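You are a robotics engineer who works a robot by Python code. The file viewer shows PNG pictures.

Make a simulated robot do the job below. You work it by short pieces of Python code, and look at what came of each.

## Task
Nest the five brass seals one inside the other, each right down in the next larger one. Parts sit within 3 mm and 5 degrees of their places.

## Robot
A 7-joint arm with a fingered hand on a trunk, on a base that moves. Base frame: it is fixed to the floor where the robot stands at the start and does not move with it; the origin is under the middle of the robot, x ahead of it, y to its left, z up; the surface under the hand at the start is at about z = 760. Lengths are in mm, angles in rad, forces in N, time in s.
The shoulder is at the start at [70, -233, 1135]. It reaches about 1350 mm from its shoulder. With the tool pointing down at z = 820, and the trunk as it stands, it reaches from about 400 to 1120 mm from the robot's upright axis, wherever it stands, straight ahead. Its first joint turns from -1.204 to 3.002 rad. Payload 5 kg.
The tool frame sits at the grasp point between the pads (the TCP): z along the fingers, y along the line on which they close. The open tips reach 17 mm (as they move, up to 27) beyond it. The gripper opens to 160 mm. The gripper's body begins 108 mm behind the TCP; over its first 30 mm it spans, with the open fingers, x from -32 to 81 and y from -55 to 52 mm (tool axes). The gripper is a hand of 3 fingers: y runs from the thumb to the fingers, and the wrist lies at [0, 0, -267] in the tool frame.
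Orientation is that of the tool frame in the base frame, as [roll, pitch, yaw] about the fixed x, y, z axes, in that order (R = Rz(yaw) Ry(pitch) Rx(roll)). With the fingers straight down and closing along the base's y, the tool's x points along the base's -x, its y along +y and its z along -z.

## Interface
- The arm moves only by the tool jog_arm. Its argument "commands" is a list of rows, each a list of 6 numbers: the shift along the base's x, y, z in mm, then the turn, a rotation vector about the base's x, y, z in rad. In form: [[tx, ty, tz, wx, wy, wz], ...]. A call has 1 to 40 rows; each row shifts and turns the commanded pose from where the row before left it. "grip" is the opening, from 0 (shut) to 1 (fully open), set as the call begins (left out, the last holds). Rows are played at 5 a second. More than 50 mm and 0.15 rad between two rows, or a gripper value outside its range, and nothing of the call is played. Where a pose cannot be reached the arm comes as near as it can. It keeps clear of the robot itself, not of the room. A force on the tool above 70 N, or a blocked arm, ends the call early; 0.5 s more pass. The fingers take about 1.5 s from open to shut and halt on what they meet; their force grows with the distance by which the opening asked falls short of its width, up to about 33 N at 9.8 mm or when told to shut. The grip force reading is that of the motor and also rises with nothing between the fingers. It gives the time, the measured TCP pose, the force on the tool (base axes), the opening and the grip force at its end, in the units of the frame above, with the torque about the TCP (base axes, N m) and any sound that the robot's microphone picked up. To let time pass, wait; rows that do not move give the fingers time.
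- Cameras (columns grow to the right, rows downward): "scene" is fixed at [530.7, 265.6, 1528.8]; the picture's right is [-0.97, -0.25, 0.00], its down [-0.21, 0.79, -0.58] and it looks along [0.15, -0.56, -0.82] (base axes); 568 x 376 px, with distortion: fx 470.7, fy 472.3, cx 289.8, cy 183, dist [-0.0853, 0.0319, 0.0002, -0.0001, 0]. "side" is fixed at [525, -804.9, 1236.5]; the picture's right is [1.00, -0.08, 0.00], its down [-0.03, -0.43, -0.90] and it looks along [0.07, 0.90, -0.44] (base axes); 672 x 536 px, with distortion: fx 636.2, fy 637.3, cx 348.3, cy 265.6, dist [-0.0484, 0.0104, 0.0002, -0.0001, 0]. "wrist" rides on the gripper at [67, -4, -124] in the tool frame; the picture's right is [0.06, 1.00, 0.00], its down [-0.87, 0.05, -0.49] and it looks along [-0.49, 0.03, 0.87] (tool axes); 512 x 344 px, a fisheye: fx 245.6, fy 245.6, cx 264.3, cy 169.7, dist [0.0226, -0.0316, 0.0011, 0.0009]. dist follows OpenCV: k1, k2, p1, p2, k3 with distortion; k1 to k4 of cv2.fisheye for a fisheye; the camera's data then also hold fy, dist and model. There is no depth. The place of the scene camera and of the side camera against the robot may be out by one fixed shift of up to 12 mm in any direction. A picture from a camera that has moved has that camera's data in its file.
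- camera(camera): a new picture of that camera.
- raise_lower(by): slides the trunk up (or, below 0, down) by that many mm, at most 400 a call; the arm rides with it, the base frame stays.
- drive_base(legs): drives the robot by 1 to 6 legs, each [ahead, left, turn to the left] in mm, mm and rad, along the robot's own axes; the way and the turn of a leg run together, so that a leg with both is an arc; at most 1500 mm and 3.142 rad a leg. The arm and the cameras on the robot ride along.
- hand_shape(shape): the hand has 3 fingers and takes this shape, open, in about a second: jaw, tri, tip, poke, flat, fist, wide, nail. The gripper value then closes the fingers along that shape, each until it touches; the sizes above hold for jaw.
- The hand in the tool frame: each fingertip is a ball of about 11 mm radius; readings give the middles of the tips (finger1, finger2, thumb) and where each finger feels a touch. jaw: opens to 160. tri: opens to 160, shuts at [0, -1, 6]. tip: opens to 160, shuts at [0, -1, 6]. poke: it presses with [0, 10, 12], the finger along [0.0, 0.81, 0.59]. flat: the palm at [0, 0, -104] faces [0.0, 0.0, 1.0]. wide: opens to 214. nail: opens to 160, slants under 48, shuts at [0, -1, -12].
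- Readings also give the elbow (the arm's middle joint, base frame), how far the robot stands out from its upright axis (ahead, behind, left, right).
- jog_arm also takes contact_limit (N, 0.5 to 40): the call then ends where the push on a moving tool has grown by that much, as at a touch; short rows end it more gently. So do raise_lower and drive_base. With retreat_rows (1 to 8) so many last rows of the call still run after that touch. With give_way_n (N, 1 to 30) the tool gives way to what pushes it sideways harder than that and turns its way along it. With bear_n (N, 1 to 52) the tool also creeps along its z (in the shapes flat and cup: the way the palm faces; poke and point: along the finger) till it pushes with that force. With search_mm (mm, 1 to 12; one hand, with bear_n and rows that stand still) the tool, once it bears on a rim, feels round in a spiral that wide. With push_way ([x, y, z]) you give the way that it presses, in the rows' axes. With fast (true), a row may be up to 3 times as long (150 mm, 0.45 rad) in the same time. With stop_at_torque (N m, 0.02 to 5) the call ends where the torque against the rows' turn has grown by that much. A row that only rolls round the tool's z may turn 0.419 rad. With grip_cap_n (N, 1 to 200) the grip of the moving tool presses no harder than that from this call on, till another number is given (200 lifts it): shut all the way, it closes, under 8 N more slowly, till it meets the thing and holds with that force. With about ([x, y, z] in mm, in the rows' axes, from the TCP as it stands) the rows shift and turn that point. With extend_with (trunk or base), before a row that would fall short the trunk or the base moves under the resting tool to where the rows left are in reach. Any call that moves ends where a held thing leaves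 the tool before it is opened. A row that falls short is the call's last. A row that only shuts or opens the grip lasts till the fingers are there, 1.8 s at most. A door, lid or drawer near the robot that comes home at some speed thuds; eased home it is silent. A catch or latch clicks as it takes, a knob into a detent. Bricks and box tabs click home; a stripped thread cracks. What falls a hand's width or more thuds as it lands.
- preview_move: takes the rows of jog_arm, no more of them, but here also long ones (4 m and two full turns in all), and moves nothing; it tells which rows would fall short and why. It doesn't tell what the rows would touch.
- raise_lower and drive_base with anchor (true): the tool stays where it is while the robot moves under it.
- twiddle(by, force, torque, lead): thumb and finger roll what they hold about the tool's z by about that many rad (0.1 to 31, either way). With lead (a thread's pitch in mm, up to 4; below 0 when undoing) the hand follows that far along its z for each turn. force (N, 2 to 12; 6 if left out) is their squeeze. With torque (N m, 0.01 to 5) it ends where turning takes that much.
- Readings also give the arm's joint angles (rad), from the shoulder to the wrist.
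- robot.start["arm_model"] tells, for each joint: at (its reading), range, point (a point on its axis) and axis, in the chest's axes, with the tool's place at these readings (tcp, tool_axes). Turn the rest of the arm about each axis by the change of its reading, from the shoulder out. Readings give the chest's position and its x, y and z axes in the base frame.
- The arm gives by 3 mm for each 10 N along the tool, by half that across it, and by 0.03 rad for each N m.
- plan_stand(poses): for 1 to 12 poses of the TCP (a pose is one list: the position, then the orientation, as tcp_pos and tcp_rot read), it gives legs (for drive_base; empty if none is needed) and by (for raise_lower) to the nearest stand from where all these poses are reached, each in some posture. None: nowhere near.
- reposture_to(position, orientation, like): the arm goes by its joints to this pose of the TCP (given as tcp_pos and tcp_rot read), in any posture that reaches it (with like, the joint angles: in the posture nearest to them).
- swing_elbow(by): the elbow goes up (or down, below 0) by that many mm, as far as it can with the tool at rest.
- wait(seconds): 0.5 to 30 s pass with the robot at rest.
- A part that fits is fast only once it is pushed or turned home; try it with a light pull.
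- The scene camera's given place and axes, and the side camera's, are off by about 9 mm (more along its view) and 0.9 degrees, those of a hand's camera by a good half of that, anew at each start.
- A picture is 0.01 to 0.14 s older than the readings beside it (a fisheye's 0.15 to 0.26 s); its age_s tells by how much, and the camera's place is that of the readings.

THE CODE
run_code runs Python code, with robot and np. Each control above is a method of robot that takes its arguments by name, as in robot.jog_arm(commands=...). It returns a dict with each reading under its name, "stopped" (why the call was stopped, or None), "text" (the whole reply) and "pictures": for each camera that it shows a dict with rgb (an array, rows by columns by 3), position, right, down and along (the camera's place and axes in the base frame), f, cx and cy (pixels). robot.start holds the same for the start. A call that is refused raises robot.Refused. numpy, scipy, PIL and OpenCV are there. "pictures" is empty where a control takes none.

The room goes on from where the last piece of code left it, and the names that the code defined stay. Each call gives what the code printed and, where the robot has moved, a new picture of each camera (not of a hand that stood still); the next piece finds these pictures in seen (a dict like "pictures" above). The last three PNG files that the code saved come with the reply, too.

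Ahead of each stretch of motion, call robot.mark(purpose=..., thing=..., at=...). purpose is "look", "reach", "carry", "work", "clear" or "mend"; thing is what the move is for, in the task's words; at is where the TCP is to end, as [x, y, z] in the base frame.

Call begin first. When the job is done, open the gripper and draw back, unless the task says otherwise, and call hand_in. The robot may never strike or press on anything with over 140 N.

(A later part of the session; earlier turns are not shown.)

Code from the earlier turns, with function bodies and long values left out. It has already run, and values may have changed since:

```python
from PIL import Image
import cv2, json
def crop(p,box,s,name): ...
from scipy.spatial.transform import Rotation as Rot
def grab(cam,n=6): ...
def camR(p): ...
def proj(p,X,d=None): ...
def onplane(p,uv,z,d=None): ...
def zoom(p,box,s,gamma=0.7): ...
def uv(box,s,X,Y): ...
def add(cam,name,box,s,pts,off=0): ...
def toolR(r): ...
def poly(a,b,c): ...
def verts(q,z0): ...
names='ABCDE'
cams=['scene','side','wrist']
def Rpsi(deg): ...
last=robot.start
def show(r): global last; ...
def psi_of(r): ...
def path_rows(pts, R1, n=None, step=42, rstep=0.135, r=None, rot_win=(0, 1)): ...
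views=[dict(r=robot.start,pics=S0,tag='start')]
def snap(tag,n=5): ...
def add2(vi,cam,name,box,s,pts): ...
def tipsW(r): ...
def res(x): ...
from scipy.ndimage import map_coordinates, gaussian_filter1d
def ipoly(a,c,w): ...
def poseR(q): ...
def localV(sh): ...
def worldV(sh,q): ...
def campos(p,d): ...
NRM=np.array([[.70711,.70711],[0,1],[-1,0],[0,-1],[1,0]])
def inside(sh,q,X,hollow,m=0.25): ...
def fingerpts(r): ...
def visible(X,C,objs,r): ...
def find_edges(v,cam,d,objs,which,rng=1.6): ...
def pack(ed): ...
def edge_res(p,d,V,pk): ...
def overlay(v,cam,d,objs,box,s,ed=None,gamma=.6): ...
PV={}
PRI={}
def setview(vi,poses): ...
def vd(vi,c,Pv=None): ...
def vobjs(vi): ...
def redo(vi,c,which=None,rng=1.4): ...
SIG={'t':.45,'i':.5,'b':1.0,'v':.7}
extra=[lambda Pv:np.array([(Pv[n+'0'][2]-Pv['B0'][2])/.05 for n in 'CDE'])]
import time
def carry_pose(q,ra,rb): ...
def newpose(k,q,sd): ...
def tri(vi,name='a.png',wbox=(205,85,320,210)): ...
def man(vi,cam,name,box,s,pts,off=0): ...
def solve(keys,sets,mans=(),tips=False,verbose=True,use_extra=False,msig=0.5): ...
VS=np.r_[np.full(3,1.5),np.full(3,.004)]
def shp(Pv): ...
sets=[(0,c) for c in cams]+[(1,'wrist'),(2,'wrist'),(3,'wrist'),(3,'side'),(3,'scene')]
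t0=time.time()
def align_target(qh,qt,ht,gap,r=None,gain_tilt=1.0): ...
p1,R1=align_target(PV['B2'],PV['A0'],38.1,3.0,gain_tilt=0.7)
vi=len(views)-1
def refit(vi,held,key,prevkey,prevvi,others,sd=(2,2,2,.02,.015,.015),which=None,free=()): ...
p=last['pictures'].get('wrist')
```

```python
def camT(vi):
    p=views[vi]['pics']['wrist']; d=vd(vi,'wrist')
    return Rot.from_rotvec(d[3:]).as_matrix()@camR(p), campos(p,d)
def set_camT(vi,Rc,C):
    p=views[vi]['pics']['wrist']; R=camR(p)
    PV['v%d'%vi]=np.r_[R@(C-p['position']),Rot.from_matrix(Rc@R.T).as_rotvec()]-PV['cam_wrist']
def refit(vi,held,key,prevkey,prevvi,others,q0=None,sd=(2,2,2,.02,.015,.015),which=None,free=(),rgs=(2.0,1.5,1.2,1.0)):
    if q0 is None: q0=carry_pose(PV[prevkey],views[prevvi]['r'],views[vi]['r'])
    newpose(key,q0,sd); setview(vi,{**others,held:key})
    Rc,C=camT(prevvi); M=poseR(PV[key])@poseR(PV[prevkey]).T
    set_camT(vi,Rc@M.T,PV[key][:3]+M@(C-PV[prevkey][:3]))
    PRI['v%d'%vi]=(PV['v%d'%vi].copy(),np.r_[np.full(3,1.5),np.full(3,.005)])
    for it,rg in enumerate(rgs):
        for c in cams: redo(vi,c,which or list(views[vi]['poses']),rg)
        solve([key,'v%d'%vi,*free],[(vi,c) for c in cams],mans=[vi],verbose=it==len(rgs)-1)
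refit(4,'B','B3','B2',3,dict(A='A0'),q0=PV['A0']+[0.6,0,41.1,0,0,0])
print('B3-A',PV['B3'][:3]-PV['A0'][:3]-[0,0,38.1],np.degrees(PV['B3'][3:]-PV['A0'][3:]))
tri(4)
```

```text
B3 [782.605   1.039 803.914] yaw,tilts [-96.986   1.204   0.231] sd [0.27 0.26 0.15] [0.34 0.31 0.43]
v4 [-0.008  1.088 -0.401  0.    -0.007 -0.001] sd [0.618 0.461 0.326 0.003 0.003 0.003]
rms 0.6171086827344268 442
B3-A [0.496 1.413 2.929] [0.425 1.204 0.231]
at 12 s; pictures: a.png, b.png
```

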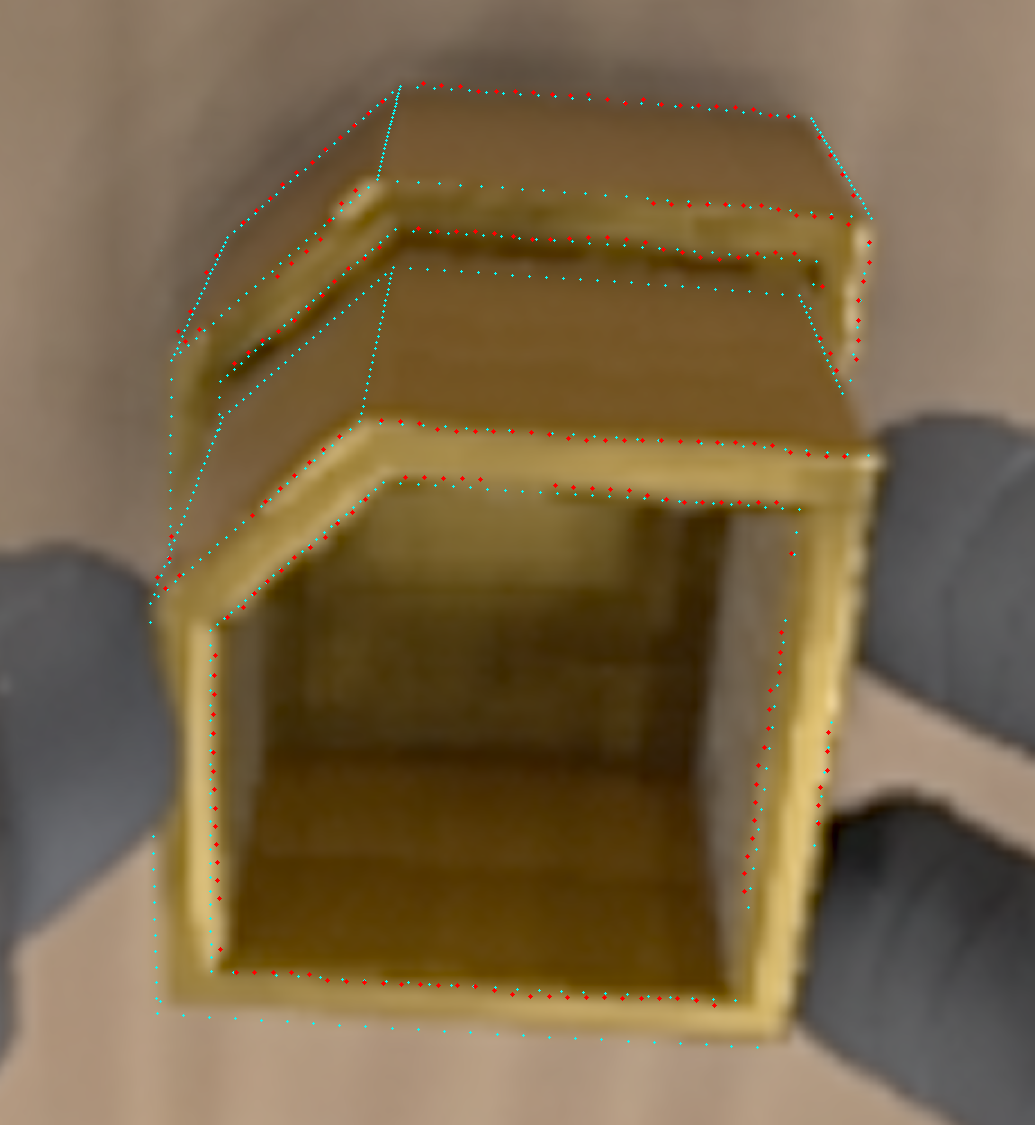

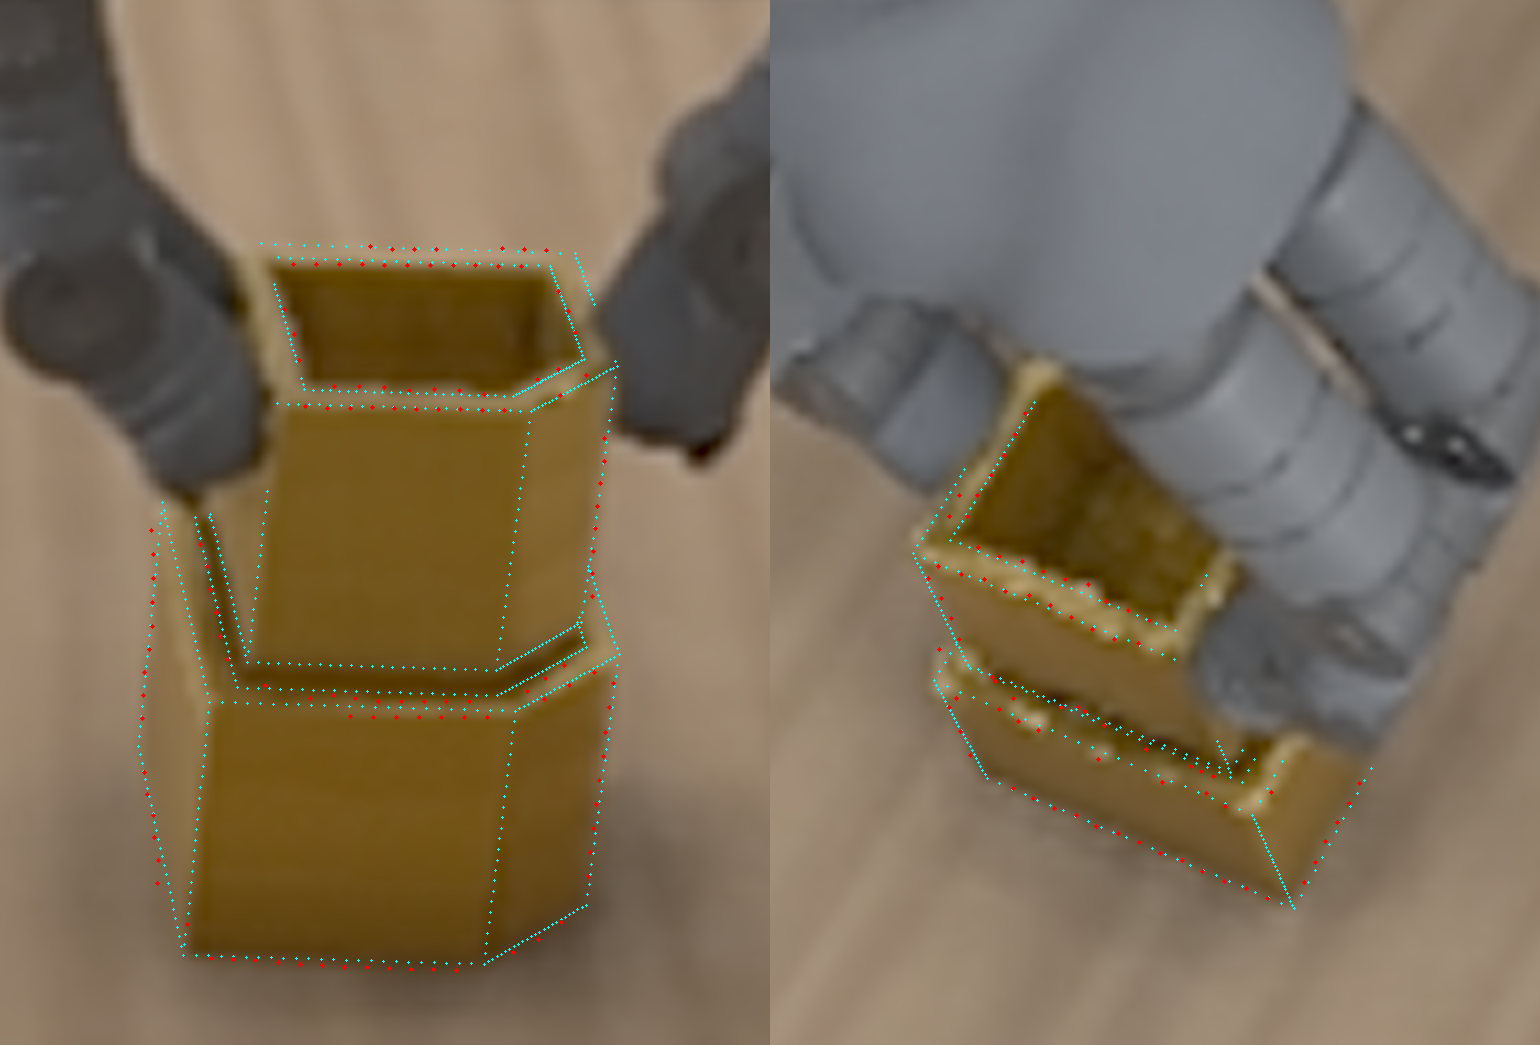

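```python
def fingerpts(r):
    out=[]
    for t in np.array(r['fingertips']):
        sg=np.sign(t[1]) if abs(t[1])>3 else 1
        k=max(0,1-abs(t[1])/95)
        ch=[t,t+[0,sg*28*k,-21],np.array([t[0],t[1]+sg*52*k,-55]),np.array([t[0],sg*40,-108])]
        for (p0,p1),rad in zip(zip(ch[:-1],ch[1:]),[(9.5,14),(15,18),(18,18)]):
            for u in np.linspace(0,1,6): out.append([*(p0+(p1-p0)*u),rad[0]+(rad[1]-rad[0])*u])
    for yy in(-25,0,25):
        for zz in range(-135,-400,-25): out.append([0,yy,zz,38])
    out=np.array(out); out[:,:3]=out[:,:3]@toolR(r).T+r['tcp_pos']; return out
def find_edges(v,cam,d,objs,which,rng=1.6):
    p=v['pics'][cam]; im=p['rgb']; C=campos(p,d); out=[]
    lum=0.6*im[...,0]+0.4*im[...,1]; blu=im[...,2]; yel=lum-blu
    for n in which:
        sh,q=objs[n]; V=worldV(sh,q); R=poseR(q); N=np.c_[NRM,np.zeros(5)]@R.T
        cs=[N[i]@(C-V[i])/np.linalg.norm(C-V[i]) for i in range(5)]; front=[c>0 for c in cs]
        E=[]; inair=q[2]>775
        for i in range(5):
            j=(i+1)%5
            E.append((i,j,'t',-N[i],lum if cs[i]>0.25 else yel))
            if n!='E' and not -0.3<cs[i]<0.0: E.append((10+i,10+j,'i',N[i],lum))
            if cs[i]>0.15: E.append((5+i,5+j,'B' if inair else 'b',R[:,2],lum if inair else -blu))
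            if front[i]!=front[i-1]: E.append((i,5+i,'v',(V[j]-V[i]) if front[i] else (V[(i-1)%5]-V[i]),-blu))
        for i,j,kind,inw,ch in E:
            U=proj(p,V[[i,j]],d); Lp=np.linalg.norm(U[1]-U[0])
            if Lp<5: continue
            m=max(1,int((Lp-3)/2)); ts=(1.5+(np.arange(m)+.5)*(Lp-3)/m)/Lp
            X=V[i]+ts[:,None]*(V[j]-V[i]); e=(V[j]-V[i])/np.linalg.norm(V[j]-V[i]); inw=inw/np.linalg.norm(inw)
            u=proj(p,X,d); tg=proj(p,X+e*.1,d)-u; sc=np.linalg.norm(tg,axis=1,keepdims=True); tg/=sc
            nr=np.c_[-tg[:,1],tg[:,0]]; sg=np.sign(((proj(p,X+inw*.1,d)-u)*nr).sum(1)); nr*=sg[:,None]
            ok=visible(X,C,objs,v['r'])&visible(X+e*.15/sc,C,objs,v['r'])&visible(X-e*.15/sc,C,objs,v['r'])
            ok&=(u[:,0]>4)&(u[:,1]>4)&(u[:,0]<im.shape[1]-5)&(u[:,1]<im.shape[0]-5)
            ss=np.arange(-rng-1,rng+1.01,0.1)
            for k in np.where(ok)[0]:
                G=u[k]+ss[:,None,None]*nr[k]+np.array([-.8,0,.8])[None,:,None]*tg[k]
                x0,y0=np.maximum(np.floor(u[k]).astype(int)-12,0)
                pr=map_coordinates(ch[y0:y0+25,x0:x0+25],[G[...,1]-y0,G[...,0]-x0],order=3,mode='nearest').mean(1)
                g=gaussian_filter1d(pr,3,order=1,mode='nearest')*10
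                w=g*np.exp(-.5*(ss/(rng*1.2))**2); pk=[a for a in range(10,len(ss)-10) if g[a]>=g[a-1] and g[a]>g[a+1]]
                if not pk: continue
                a=max(pk,key=lambda a:w[a])
                if g[a]<(8 if kind in 'ti' else 4.5): continue
                o=ss[a]+0.1*0.5*(g[a-1]-g[a+1])/(g[a-1]-2*g[a]+g[a+1])
                out.append((n,i,j,ts[k],*(u[k]+o*nr[k]),*nr[k],kind))
    return out
SIG['B']=0.5
def incam(vi,key,Pv):
    p=views[vi]['pics']['wrist']; d=vd(vi,'wrist',Pv); Rc=Rot.from_rotvec(d[3:]).as_matrix()@camR(p)
    return Rc@(Pv[key][:3]-campos(p,d)), Rc@poseR(Pv[key])
def tie(va,ka,vb,kb,s=0.05,sr=0.001):
    def g(Pv):
        a,Ra=incam(va,ka,Pv); b,Rb=incam(vb,kb,Pv)
        return np.r_[(a-b)/s,Rot.from_matrix(Ra@Rb.T).as_rotvec()/sr]
    return g
extra0=list(extra)
extra=[tie(3,'B2',4,'B3')]
PV['B3']=PV['A0']+[0.3,0,41.1,0,0,0]
Rc,C=camT(3); M=poseR(PV['B3'])@poseR(PV['B2']).T; set_camT(4,Rc@M.T,PV['B3'][:3]+M@(C-PV['B2'][:3]))
sets=[(vi,c) for vi in (3,4) for c in cams]
for it,rg in enumerate([2,1.5,1.2]):
    for s in sets: redo(*s,which='AB',rng=rg)
    solve(['B2','B3','v3','v4'],sets,mans=[3],use_extra=True,verbose=it==2)
for k in ('B2','B3'): print(k,PV[k][:3]-PV['A0'][:3]-[0,0,38.1],np.degrees(PV[k][3:]-PV['A0'][3:]))
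tri(4)
```

```text
B2 [779.409  -3.262 814.384] yaw,tilts [-97.616  -0.808  -0.499] sd [0.12 0.1  0.14] [0.18 0.14 0.2 ]
B3 [782.626  -0.252 803.824] yaw,tilts [-97.602  -0.204  -0.211] sd [0.13 0.1  0.14] [0.24 0.16 0.23]
v3 [ 0.959 -0.762 -2.11  -0.006 -0.002  0.001] sd [0.457 0.386 0.201 0.002 0.002 0.003]
v4 [-0.353  0.647 -0.811  0.004 -0.008 -0.003] sd [0.606 0.439 0.199 0.002 0.003 0.003]
rms 0.6341062908592615 1075
B2 [-2.7   -2.888 13.399] [-0.204 -0.809 -0.499]
B3 [0.517 0.122 2.839] [-0.191 -0.204 -0.211]
at 12 s; pictures: a.png, b.png
```

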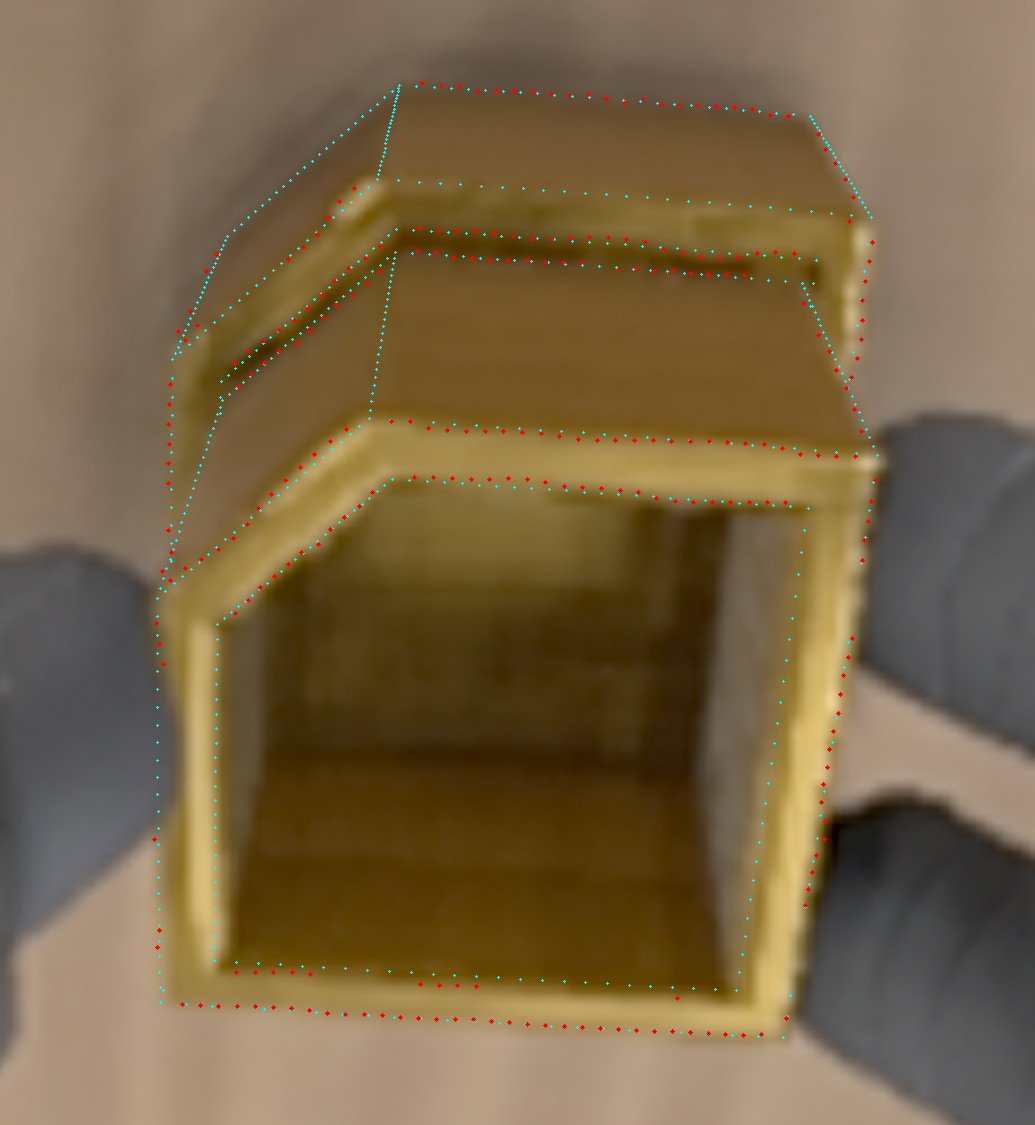

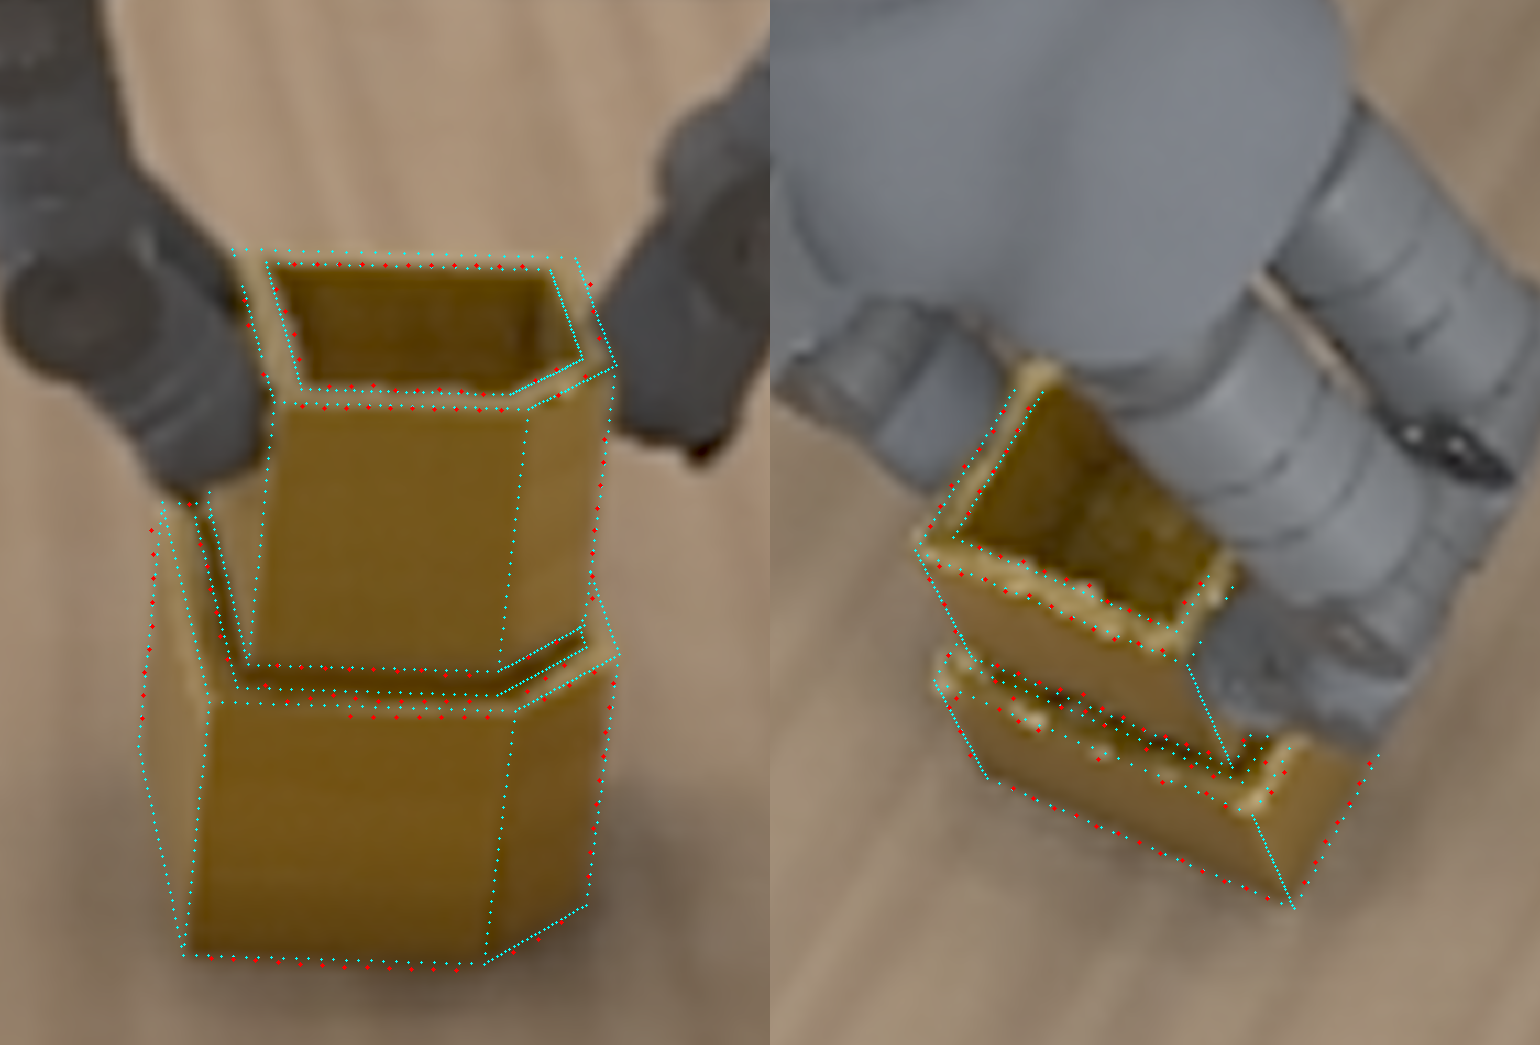

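```python
p=np.array(last['tcp_pos'])
robot.mark(purpose="carry",thing="second largest brass seal",at=list(p+[-0.4,-0.1,-21]))
rows=[[-0.4,-0.1,-2,0,0,0],[0,0,-2,0,0,0],[0,0,-3,0,0,0],[0,0,-4,0,0,0],[0,0,-4,0,0,0],[0,0,-4,0,0,0],[0,0,-2,0,0,0]]
show(robot.jog_arm(commands=rows,contact_limit=5)); print(last['stopped'])
v=snap('Bin',3)
def look(v):
    Image.fromarray(zoom(v['pics']['wrist'],(180,60,350,230),6)).save('a.png')
    Image.fromarray(np.hstack([zoom(v['pics']['side'],(435,230,535,340),8,0.6),zoom(v['pics']['scene'],(125,205,225,315),8,0.6)])).save('b.png')
look(v)
```

```text
t: 13.6
tcp_pos: [782.5, 2.3, 820.1]
tcp_rot: [3.138, -0.003, -1.701]
wrist_force: [0.3, -0.6, -2.9]
ft_torque: [0.01, -0.05, 0.05]
gripper_width: 41.1
grasp_force: 19.9
shape: jaw
fingertips: [[14.7, 31.2, 5.7], [-13.9, 30.8, 5.5], [0.4, -32.1, 3.9]]
touch: [[15.0, 23.6, 6.6], [-15.6, 23.1, 5.6], [-0.3, -22.6, 3.9]]
joint angles: [1.979, 0.265, -2.084, 1.679, -1.14, 0.346, -0.054]
joints allow a turn about the tool's z of: [3.142, -3.142]
robot x, y, heading: [2.2, -0.2, 0.004]
chest position: [7.0, -3.5, 1134.4]
psi 82.54 z axis [-0.004 -0.003 -1.   ]
None
at 14 s; pictures: scene, wrist, side, a.png, b.png
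```

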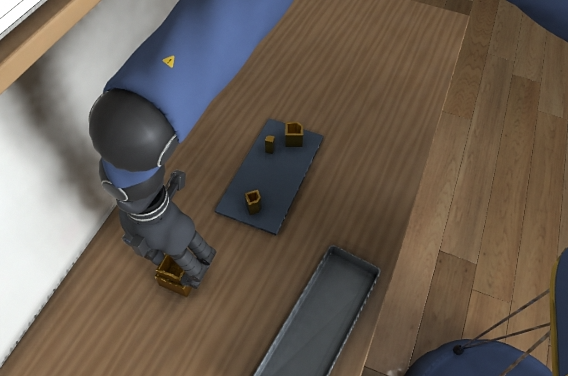

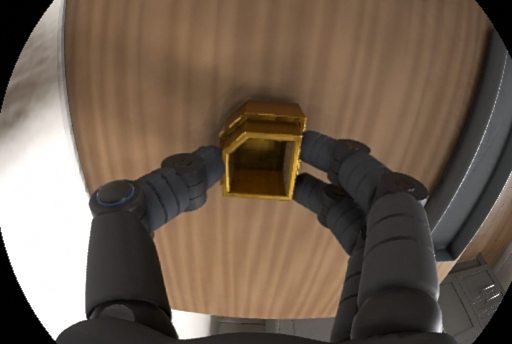

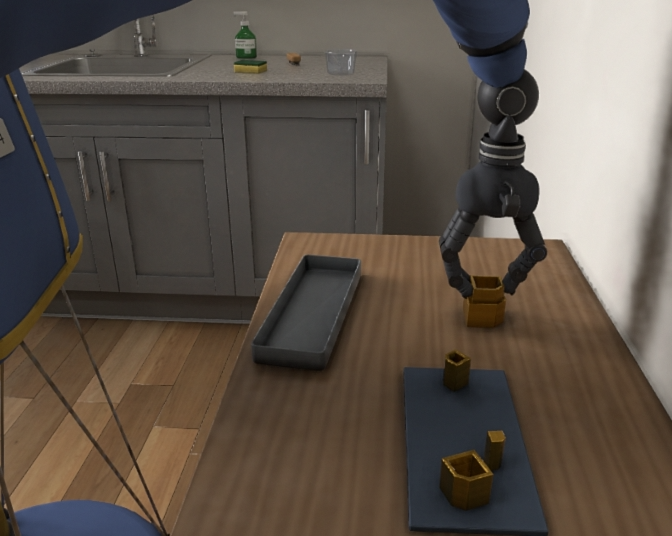

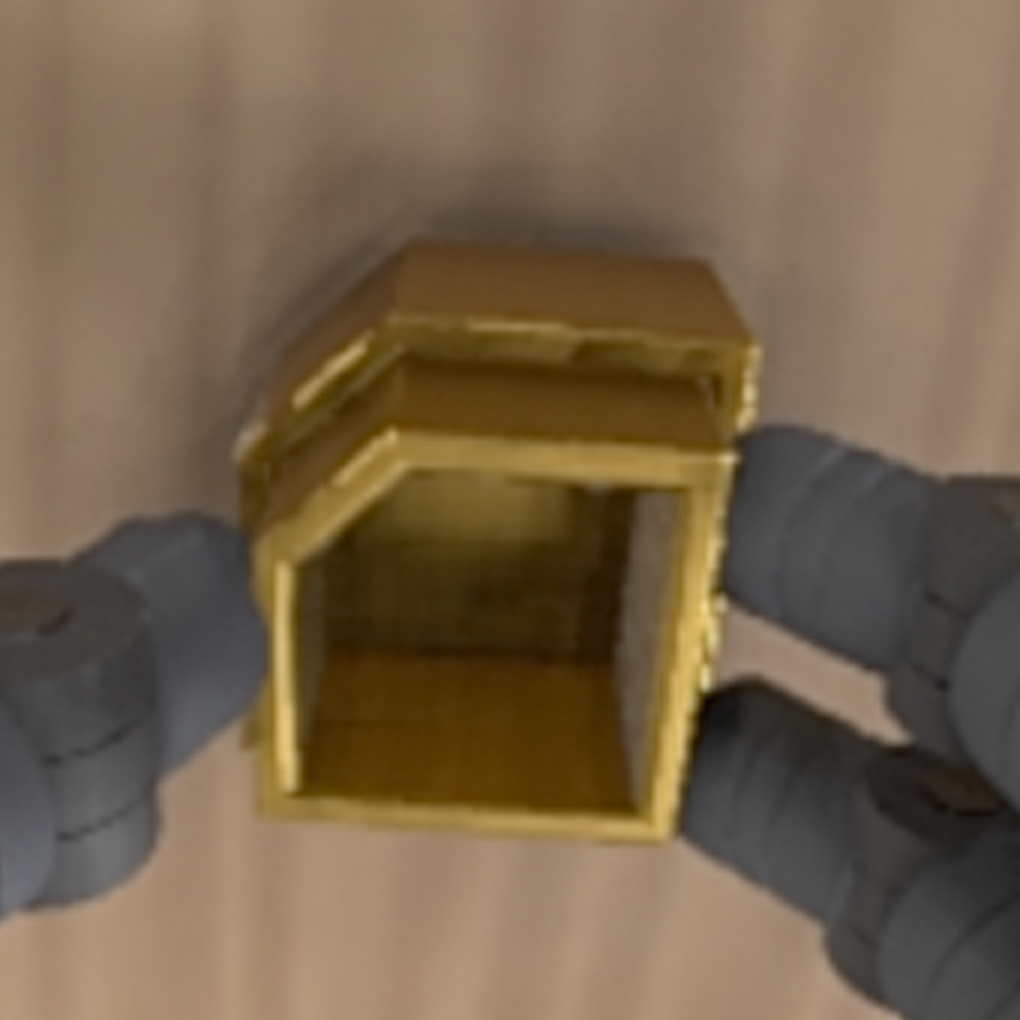

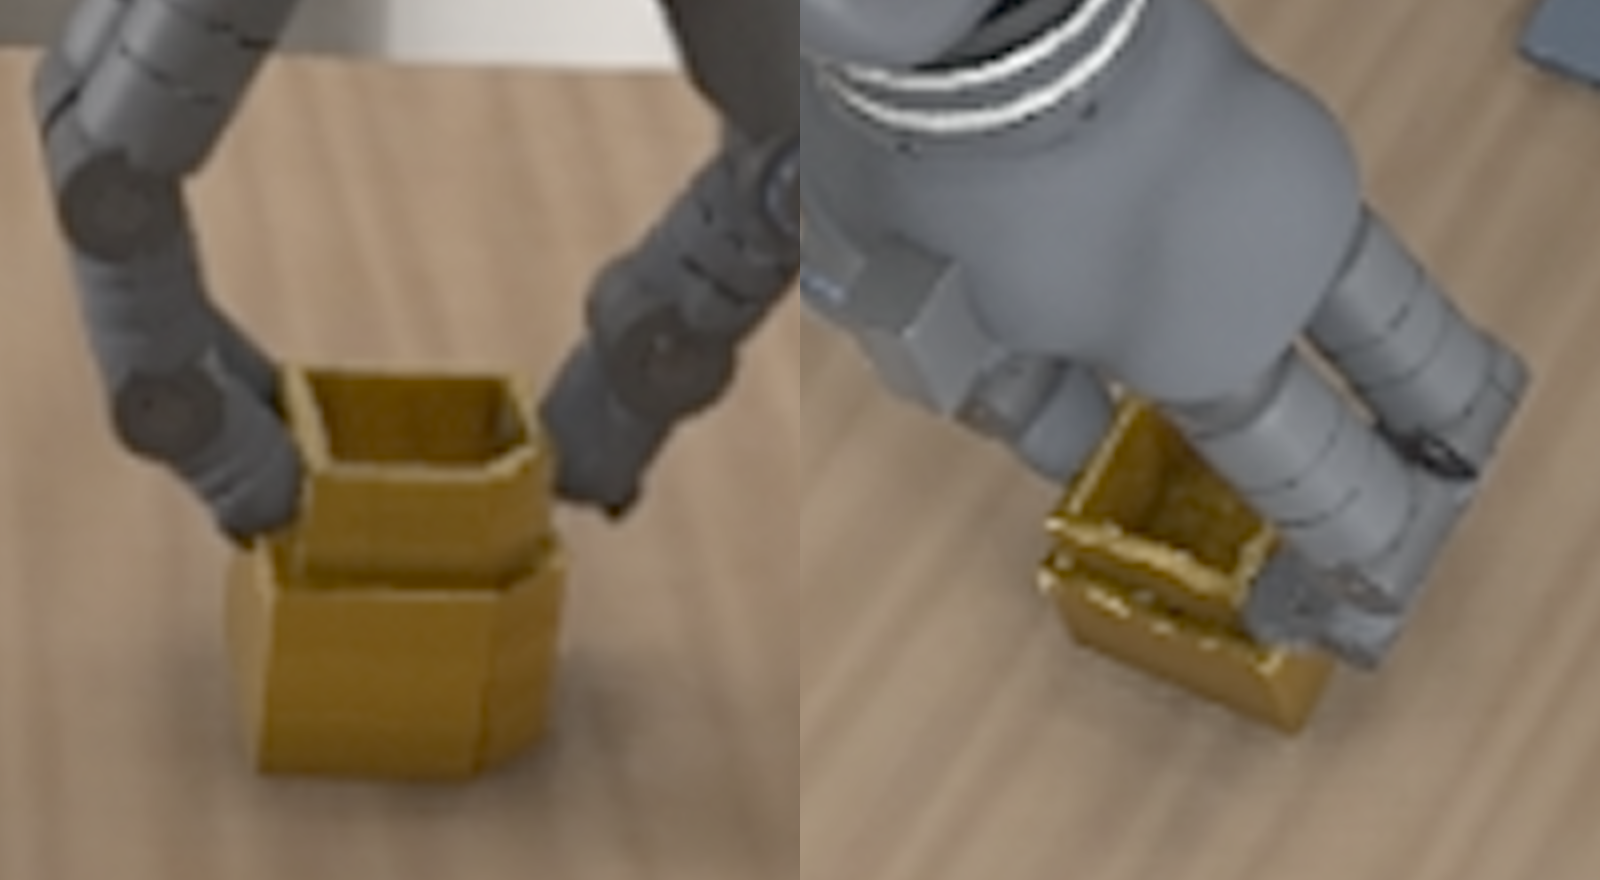

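```python
robot.mark(purpose="clear",thing="second largest brass seal",at=last['tcp_pos'])
show(robot.jog_arm(commands=[[0]*6],grip=0.35))
v=snap('Bdown'); look(v)
```

```text
t: 14.8
tcp_pos: [784.0, 1.9, 820.8]
tcp_rot: [3.139, -0.002, -1.701]
wrist_force: [0.5, -0.1, 0.5]
mean force: [-0.13, -0.19, -1.41]
ft_torque: [-0.01, 0.0, -0.01]
gripper_width: 55.1
grasp_force: 0.0
shape: jaw
fingertips: [[15.3, 38.5, 6.4], [-15.0, 38.5, 6.0], [-0.5, -39.6, 5.9]]
joint angles: [1.979, 0.265, -2.084, 1.677, -1.138, 0.347, -0.056]
joints allow a turn about the tool's z of: [3.142, -3.142]
robot x, y, heading: [2.2, -0.2, 0.004]
chest position: [6.7, -3.5, 1134.6]
psi 82.54 z axis [-0.003 -0.002 -1.   ]
at 15 s; pictures: scene, wrist, side, a.png, b.png
```

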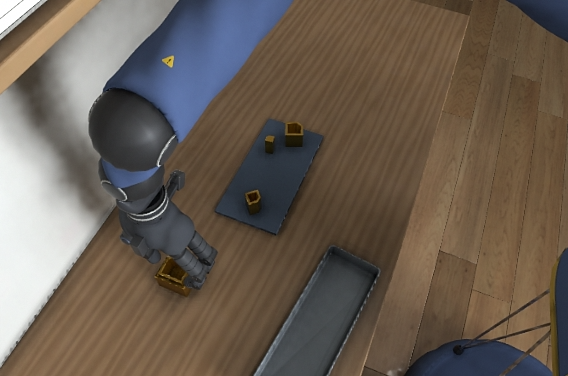

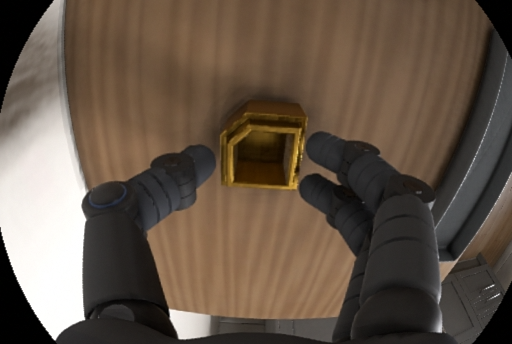

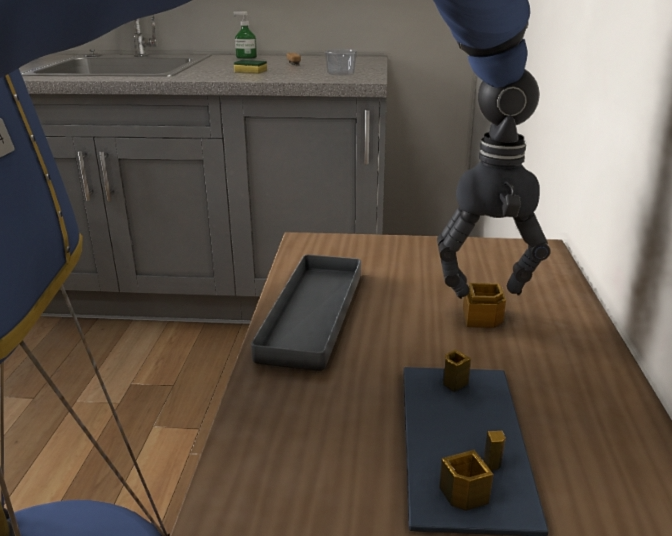

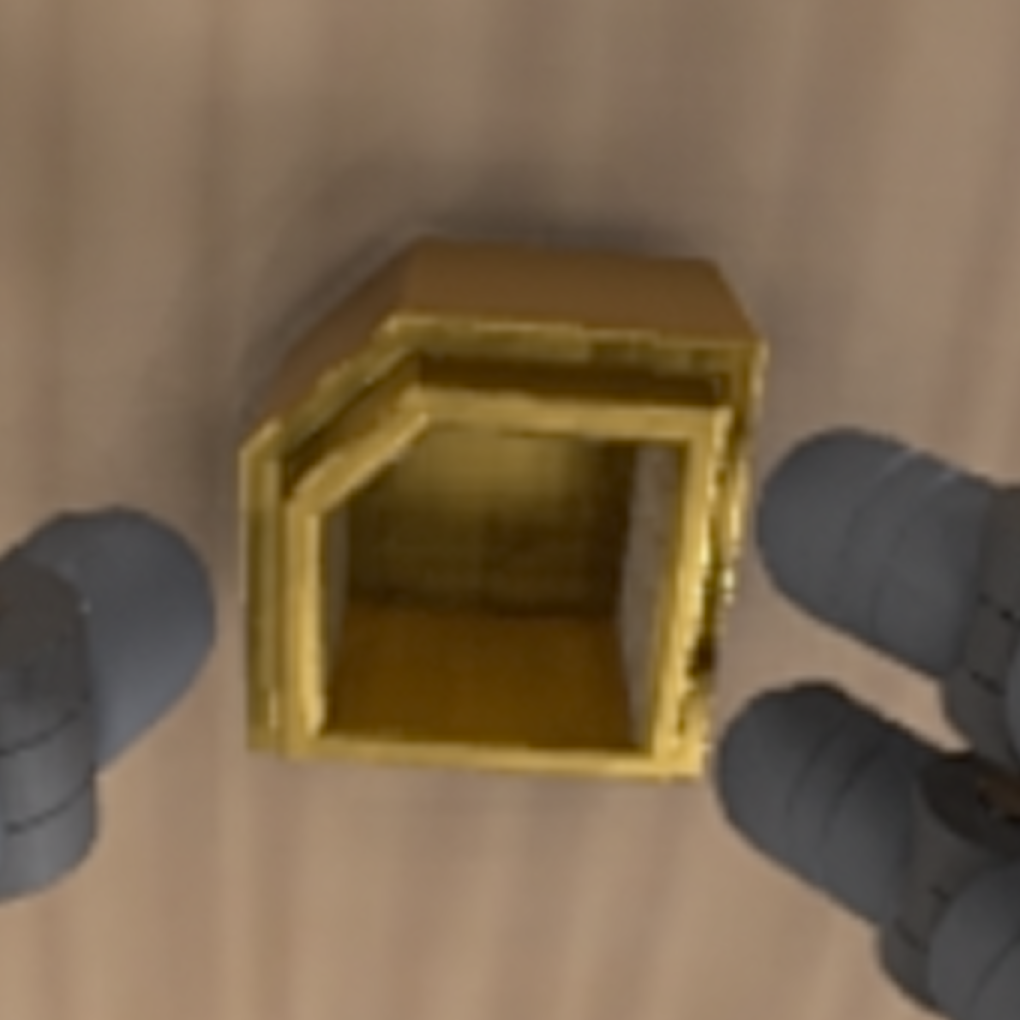

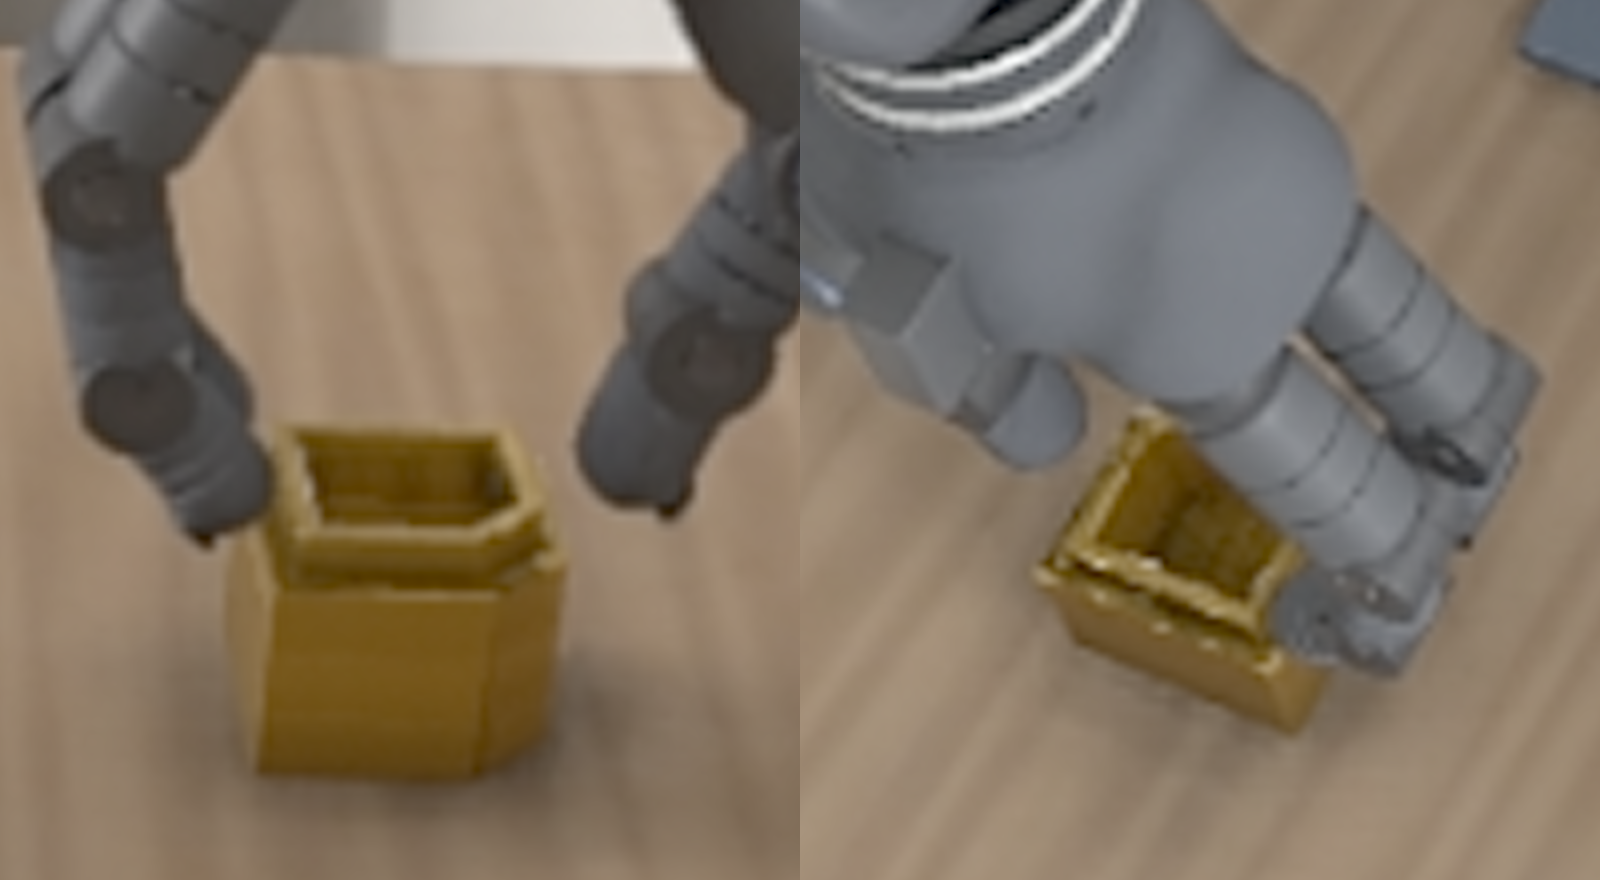

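```python
vi=len(views)-1
newpose('B4',PV['A0']+[0,0,8,0,0,0],[1,1,3,.02,.01,.01]); setview(vi,dict(A='A0',B='B4'))
man(vi,'wrist','A',(180,60),6,{0:(392,312),1:(238,452),4:(767,341),5:(414,238),9:(715,259),2:(248,750)})
man(vi,'wrist','B',(180,60),6,{0:(412,386),1:(284,500),2:(287,757),3:(680,780),4:(730,408)})
PRI['v%d'%vi]=(np.zeros(6),VS)
solve(['B4','v%d'%vi],[],mans=[vi],verbose=False)
for it,rg in enumerate([1.5,1.2,1.0]):
    for c in cams: redo(vi,c,'AB',rg)
    solve(['B4','v%d'%vi],[(vi,c) for c in cams],mans=[vi],verbose=it==2)
print(PV['B4'][:3]-PV['A0'][:3],np.degrees(PV['B4'][3:]-PV['A0'][3:]))
def floor_overlay(vi,n,box,s,fs=(4,8,12)):
    v=views[vi]; p=v['pics']['wrist']; im=np.ascontiguousarray(zoom(p,box,s,.5)); sh,q=vobjs(vi)[n]
    for f,col in zip(fs,[(255,0,0),(0,255,0),(0,128,255)]):
        I=np.c_[ipoly(sh[0],sh[1],sh[3]),np.full(5,f)]@poseR(q).T+q[:3]
        for i in range(5):
            X=I[i]+np.linspace(0,1,8)[:,None]*(I[(i+1)%5]-I[i])
            for u in (proj(p,X,vd(vi,'wrist'))-box[:2]+.5)*s-.5: cv2.circle(im,(int(u[0]),int(u[1])),2,col,-1)
    return im
Image.fromarray(np.hstack([floor_overlay(2,'B',(215,115,310,205),9),floor_overlay(3,'B',(215,115,310,205),9)])).save('a.png')
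Image.fromarray(np.hstack([floor_overlay(2,'C',(220,0,315,90),9),floor_overlay(1,'B',(215,85,310,175),9)])).save('b.png')
Image.fromarray(floor_overlay(0,'A',(305,115,355,165),16)).save('c.png')
```

```text
B4 [781.733  -0.742 770.871] yaw,tilts [-97.238  -0.998   0.132] sd [0.23 0.19 0.15] [0.23 0.23 0.35]
v6 [ 0.21  -0.065  0.398  0.001  0.    -0.001] sd [0.498 0.391 0.19  0.002 0.003 0.002]
rms 0.6514371450016763 516
[-0.376 -0.368  7.986] [ 0.173 -0.999  0.132]
at 15 s; pictures: a.png, b.png, c.png
```

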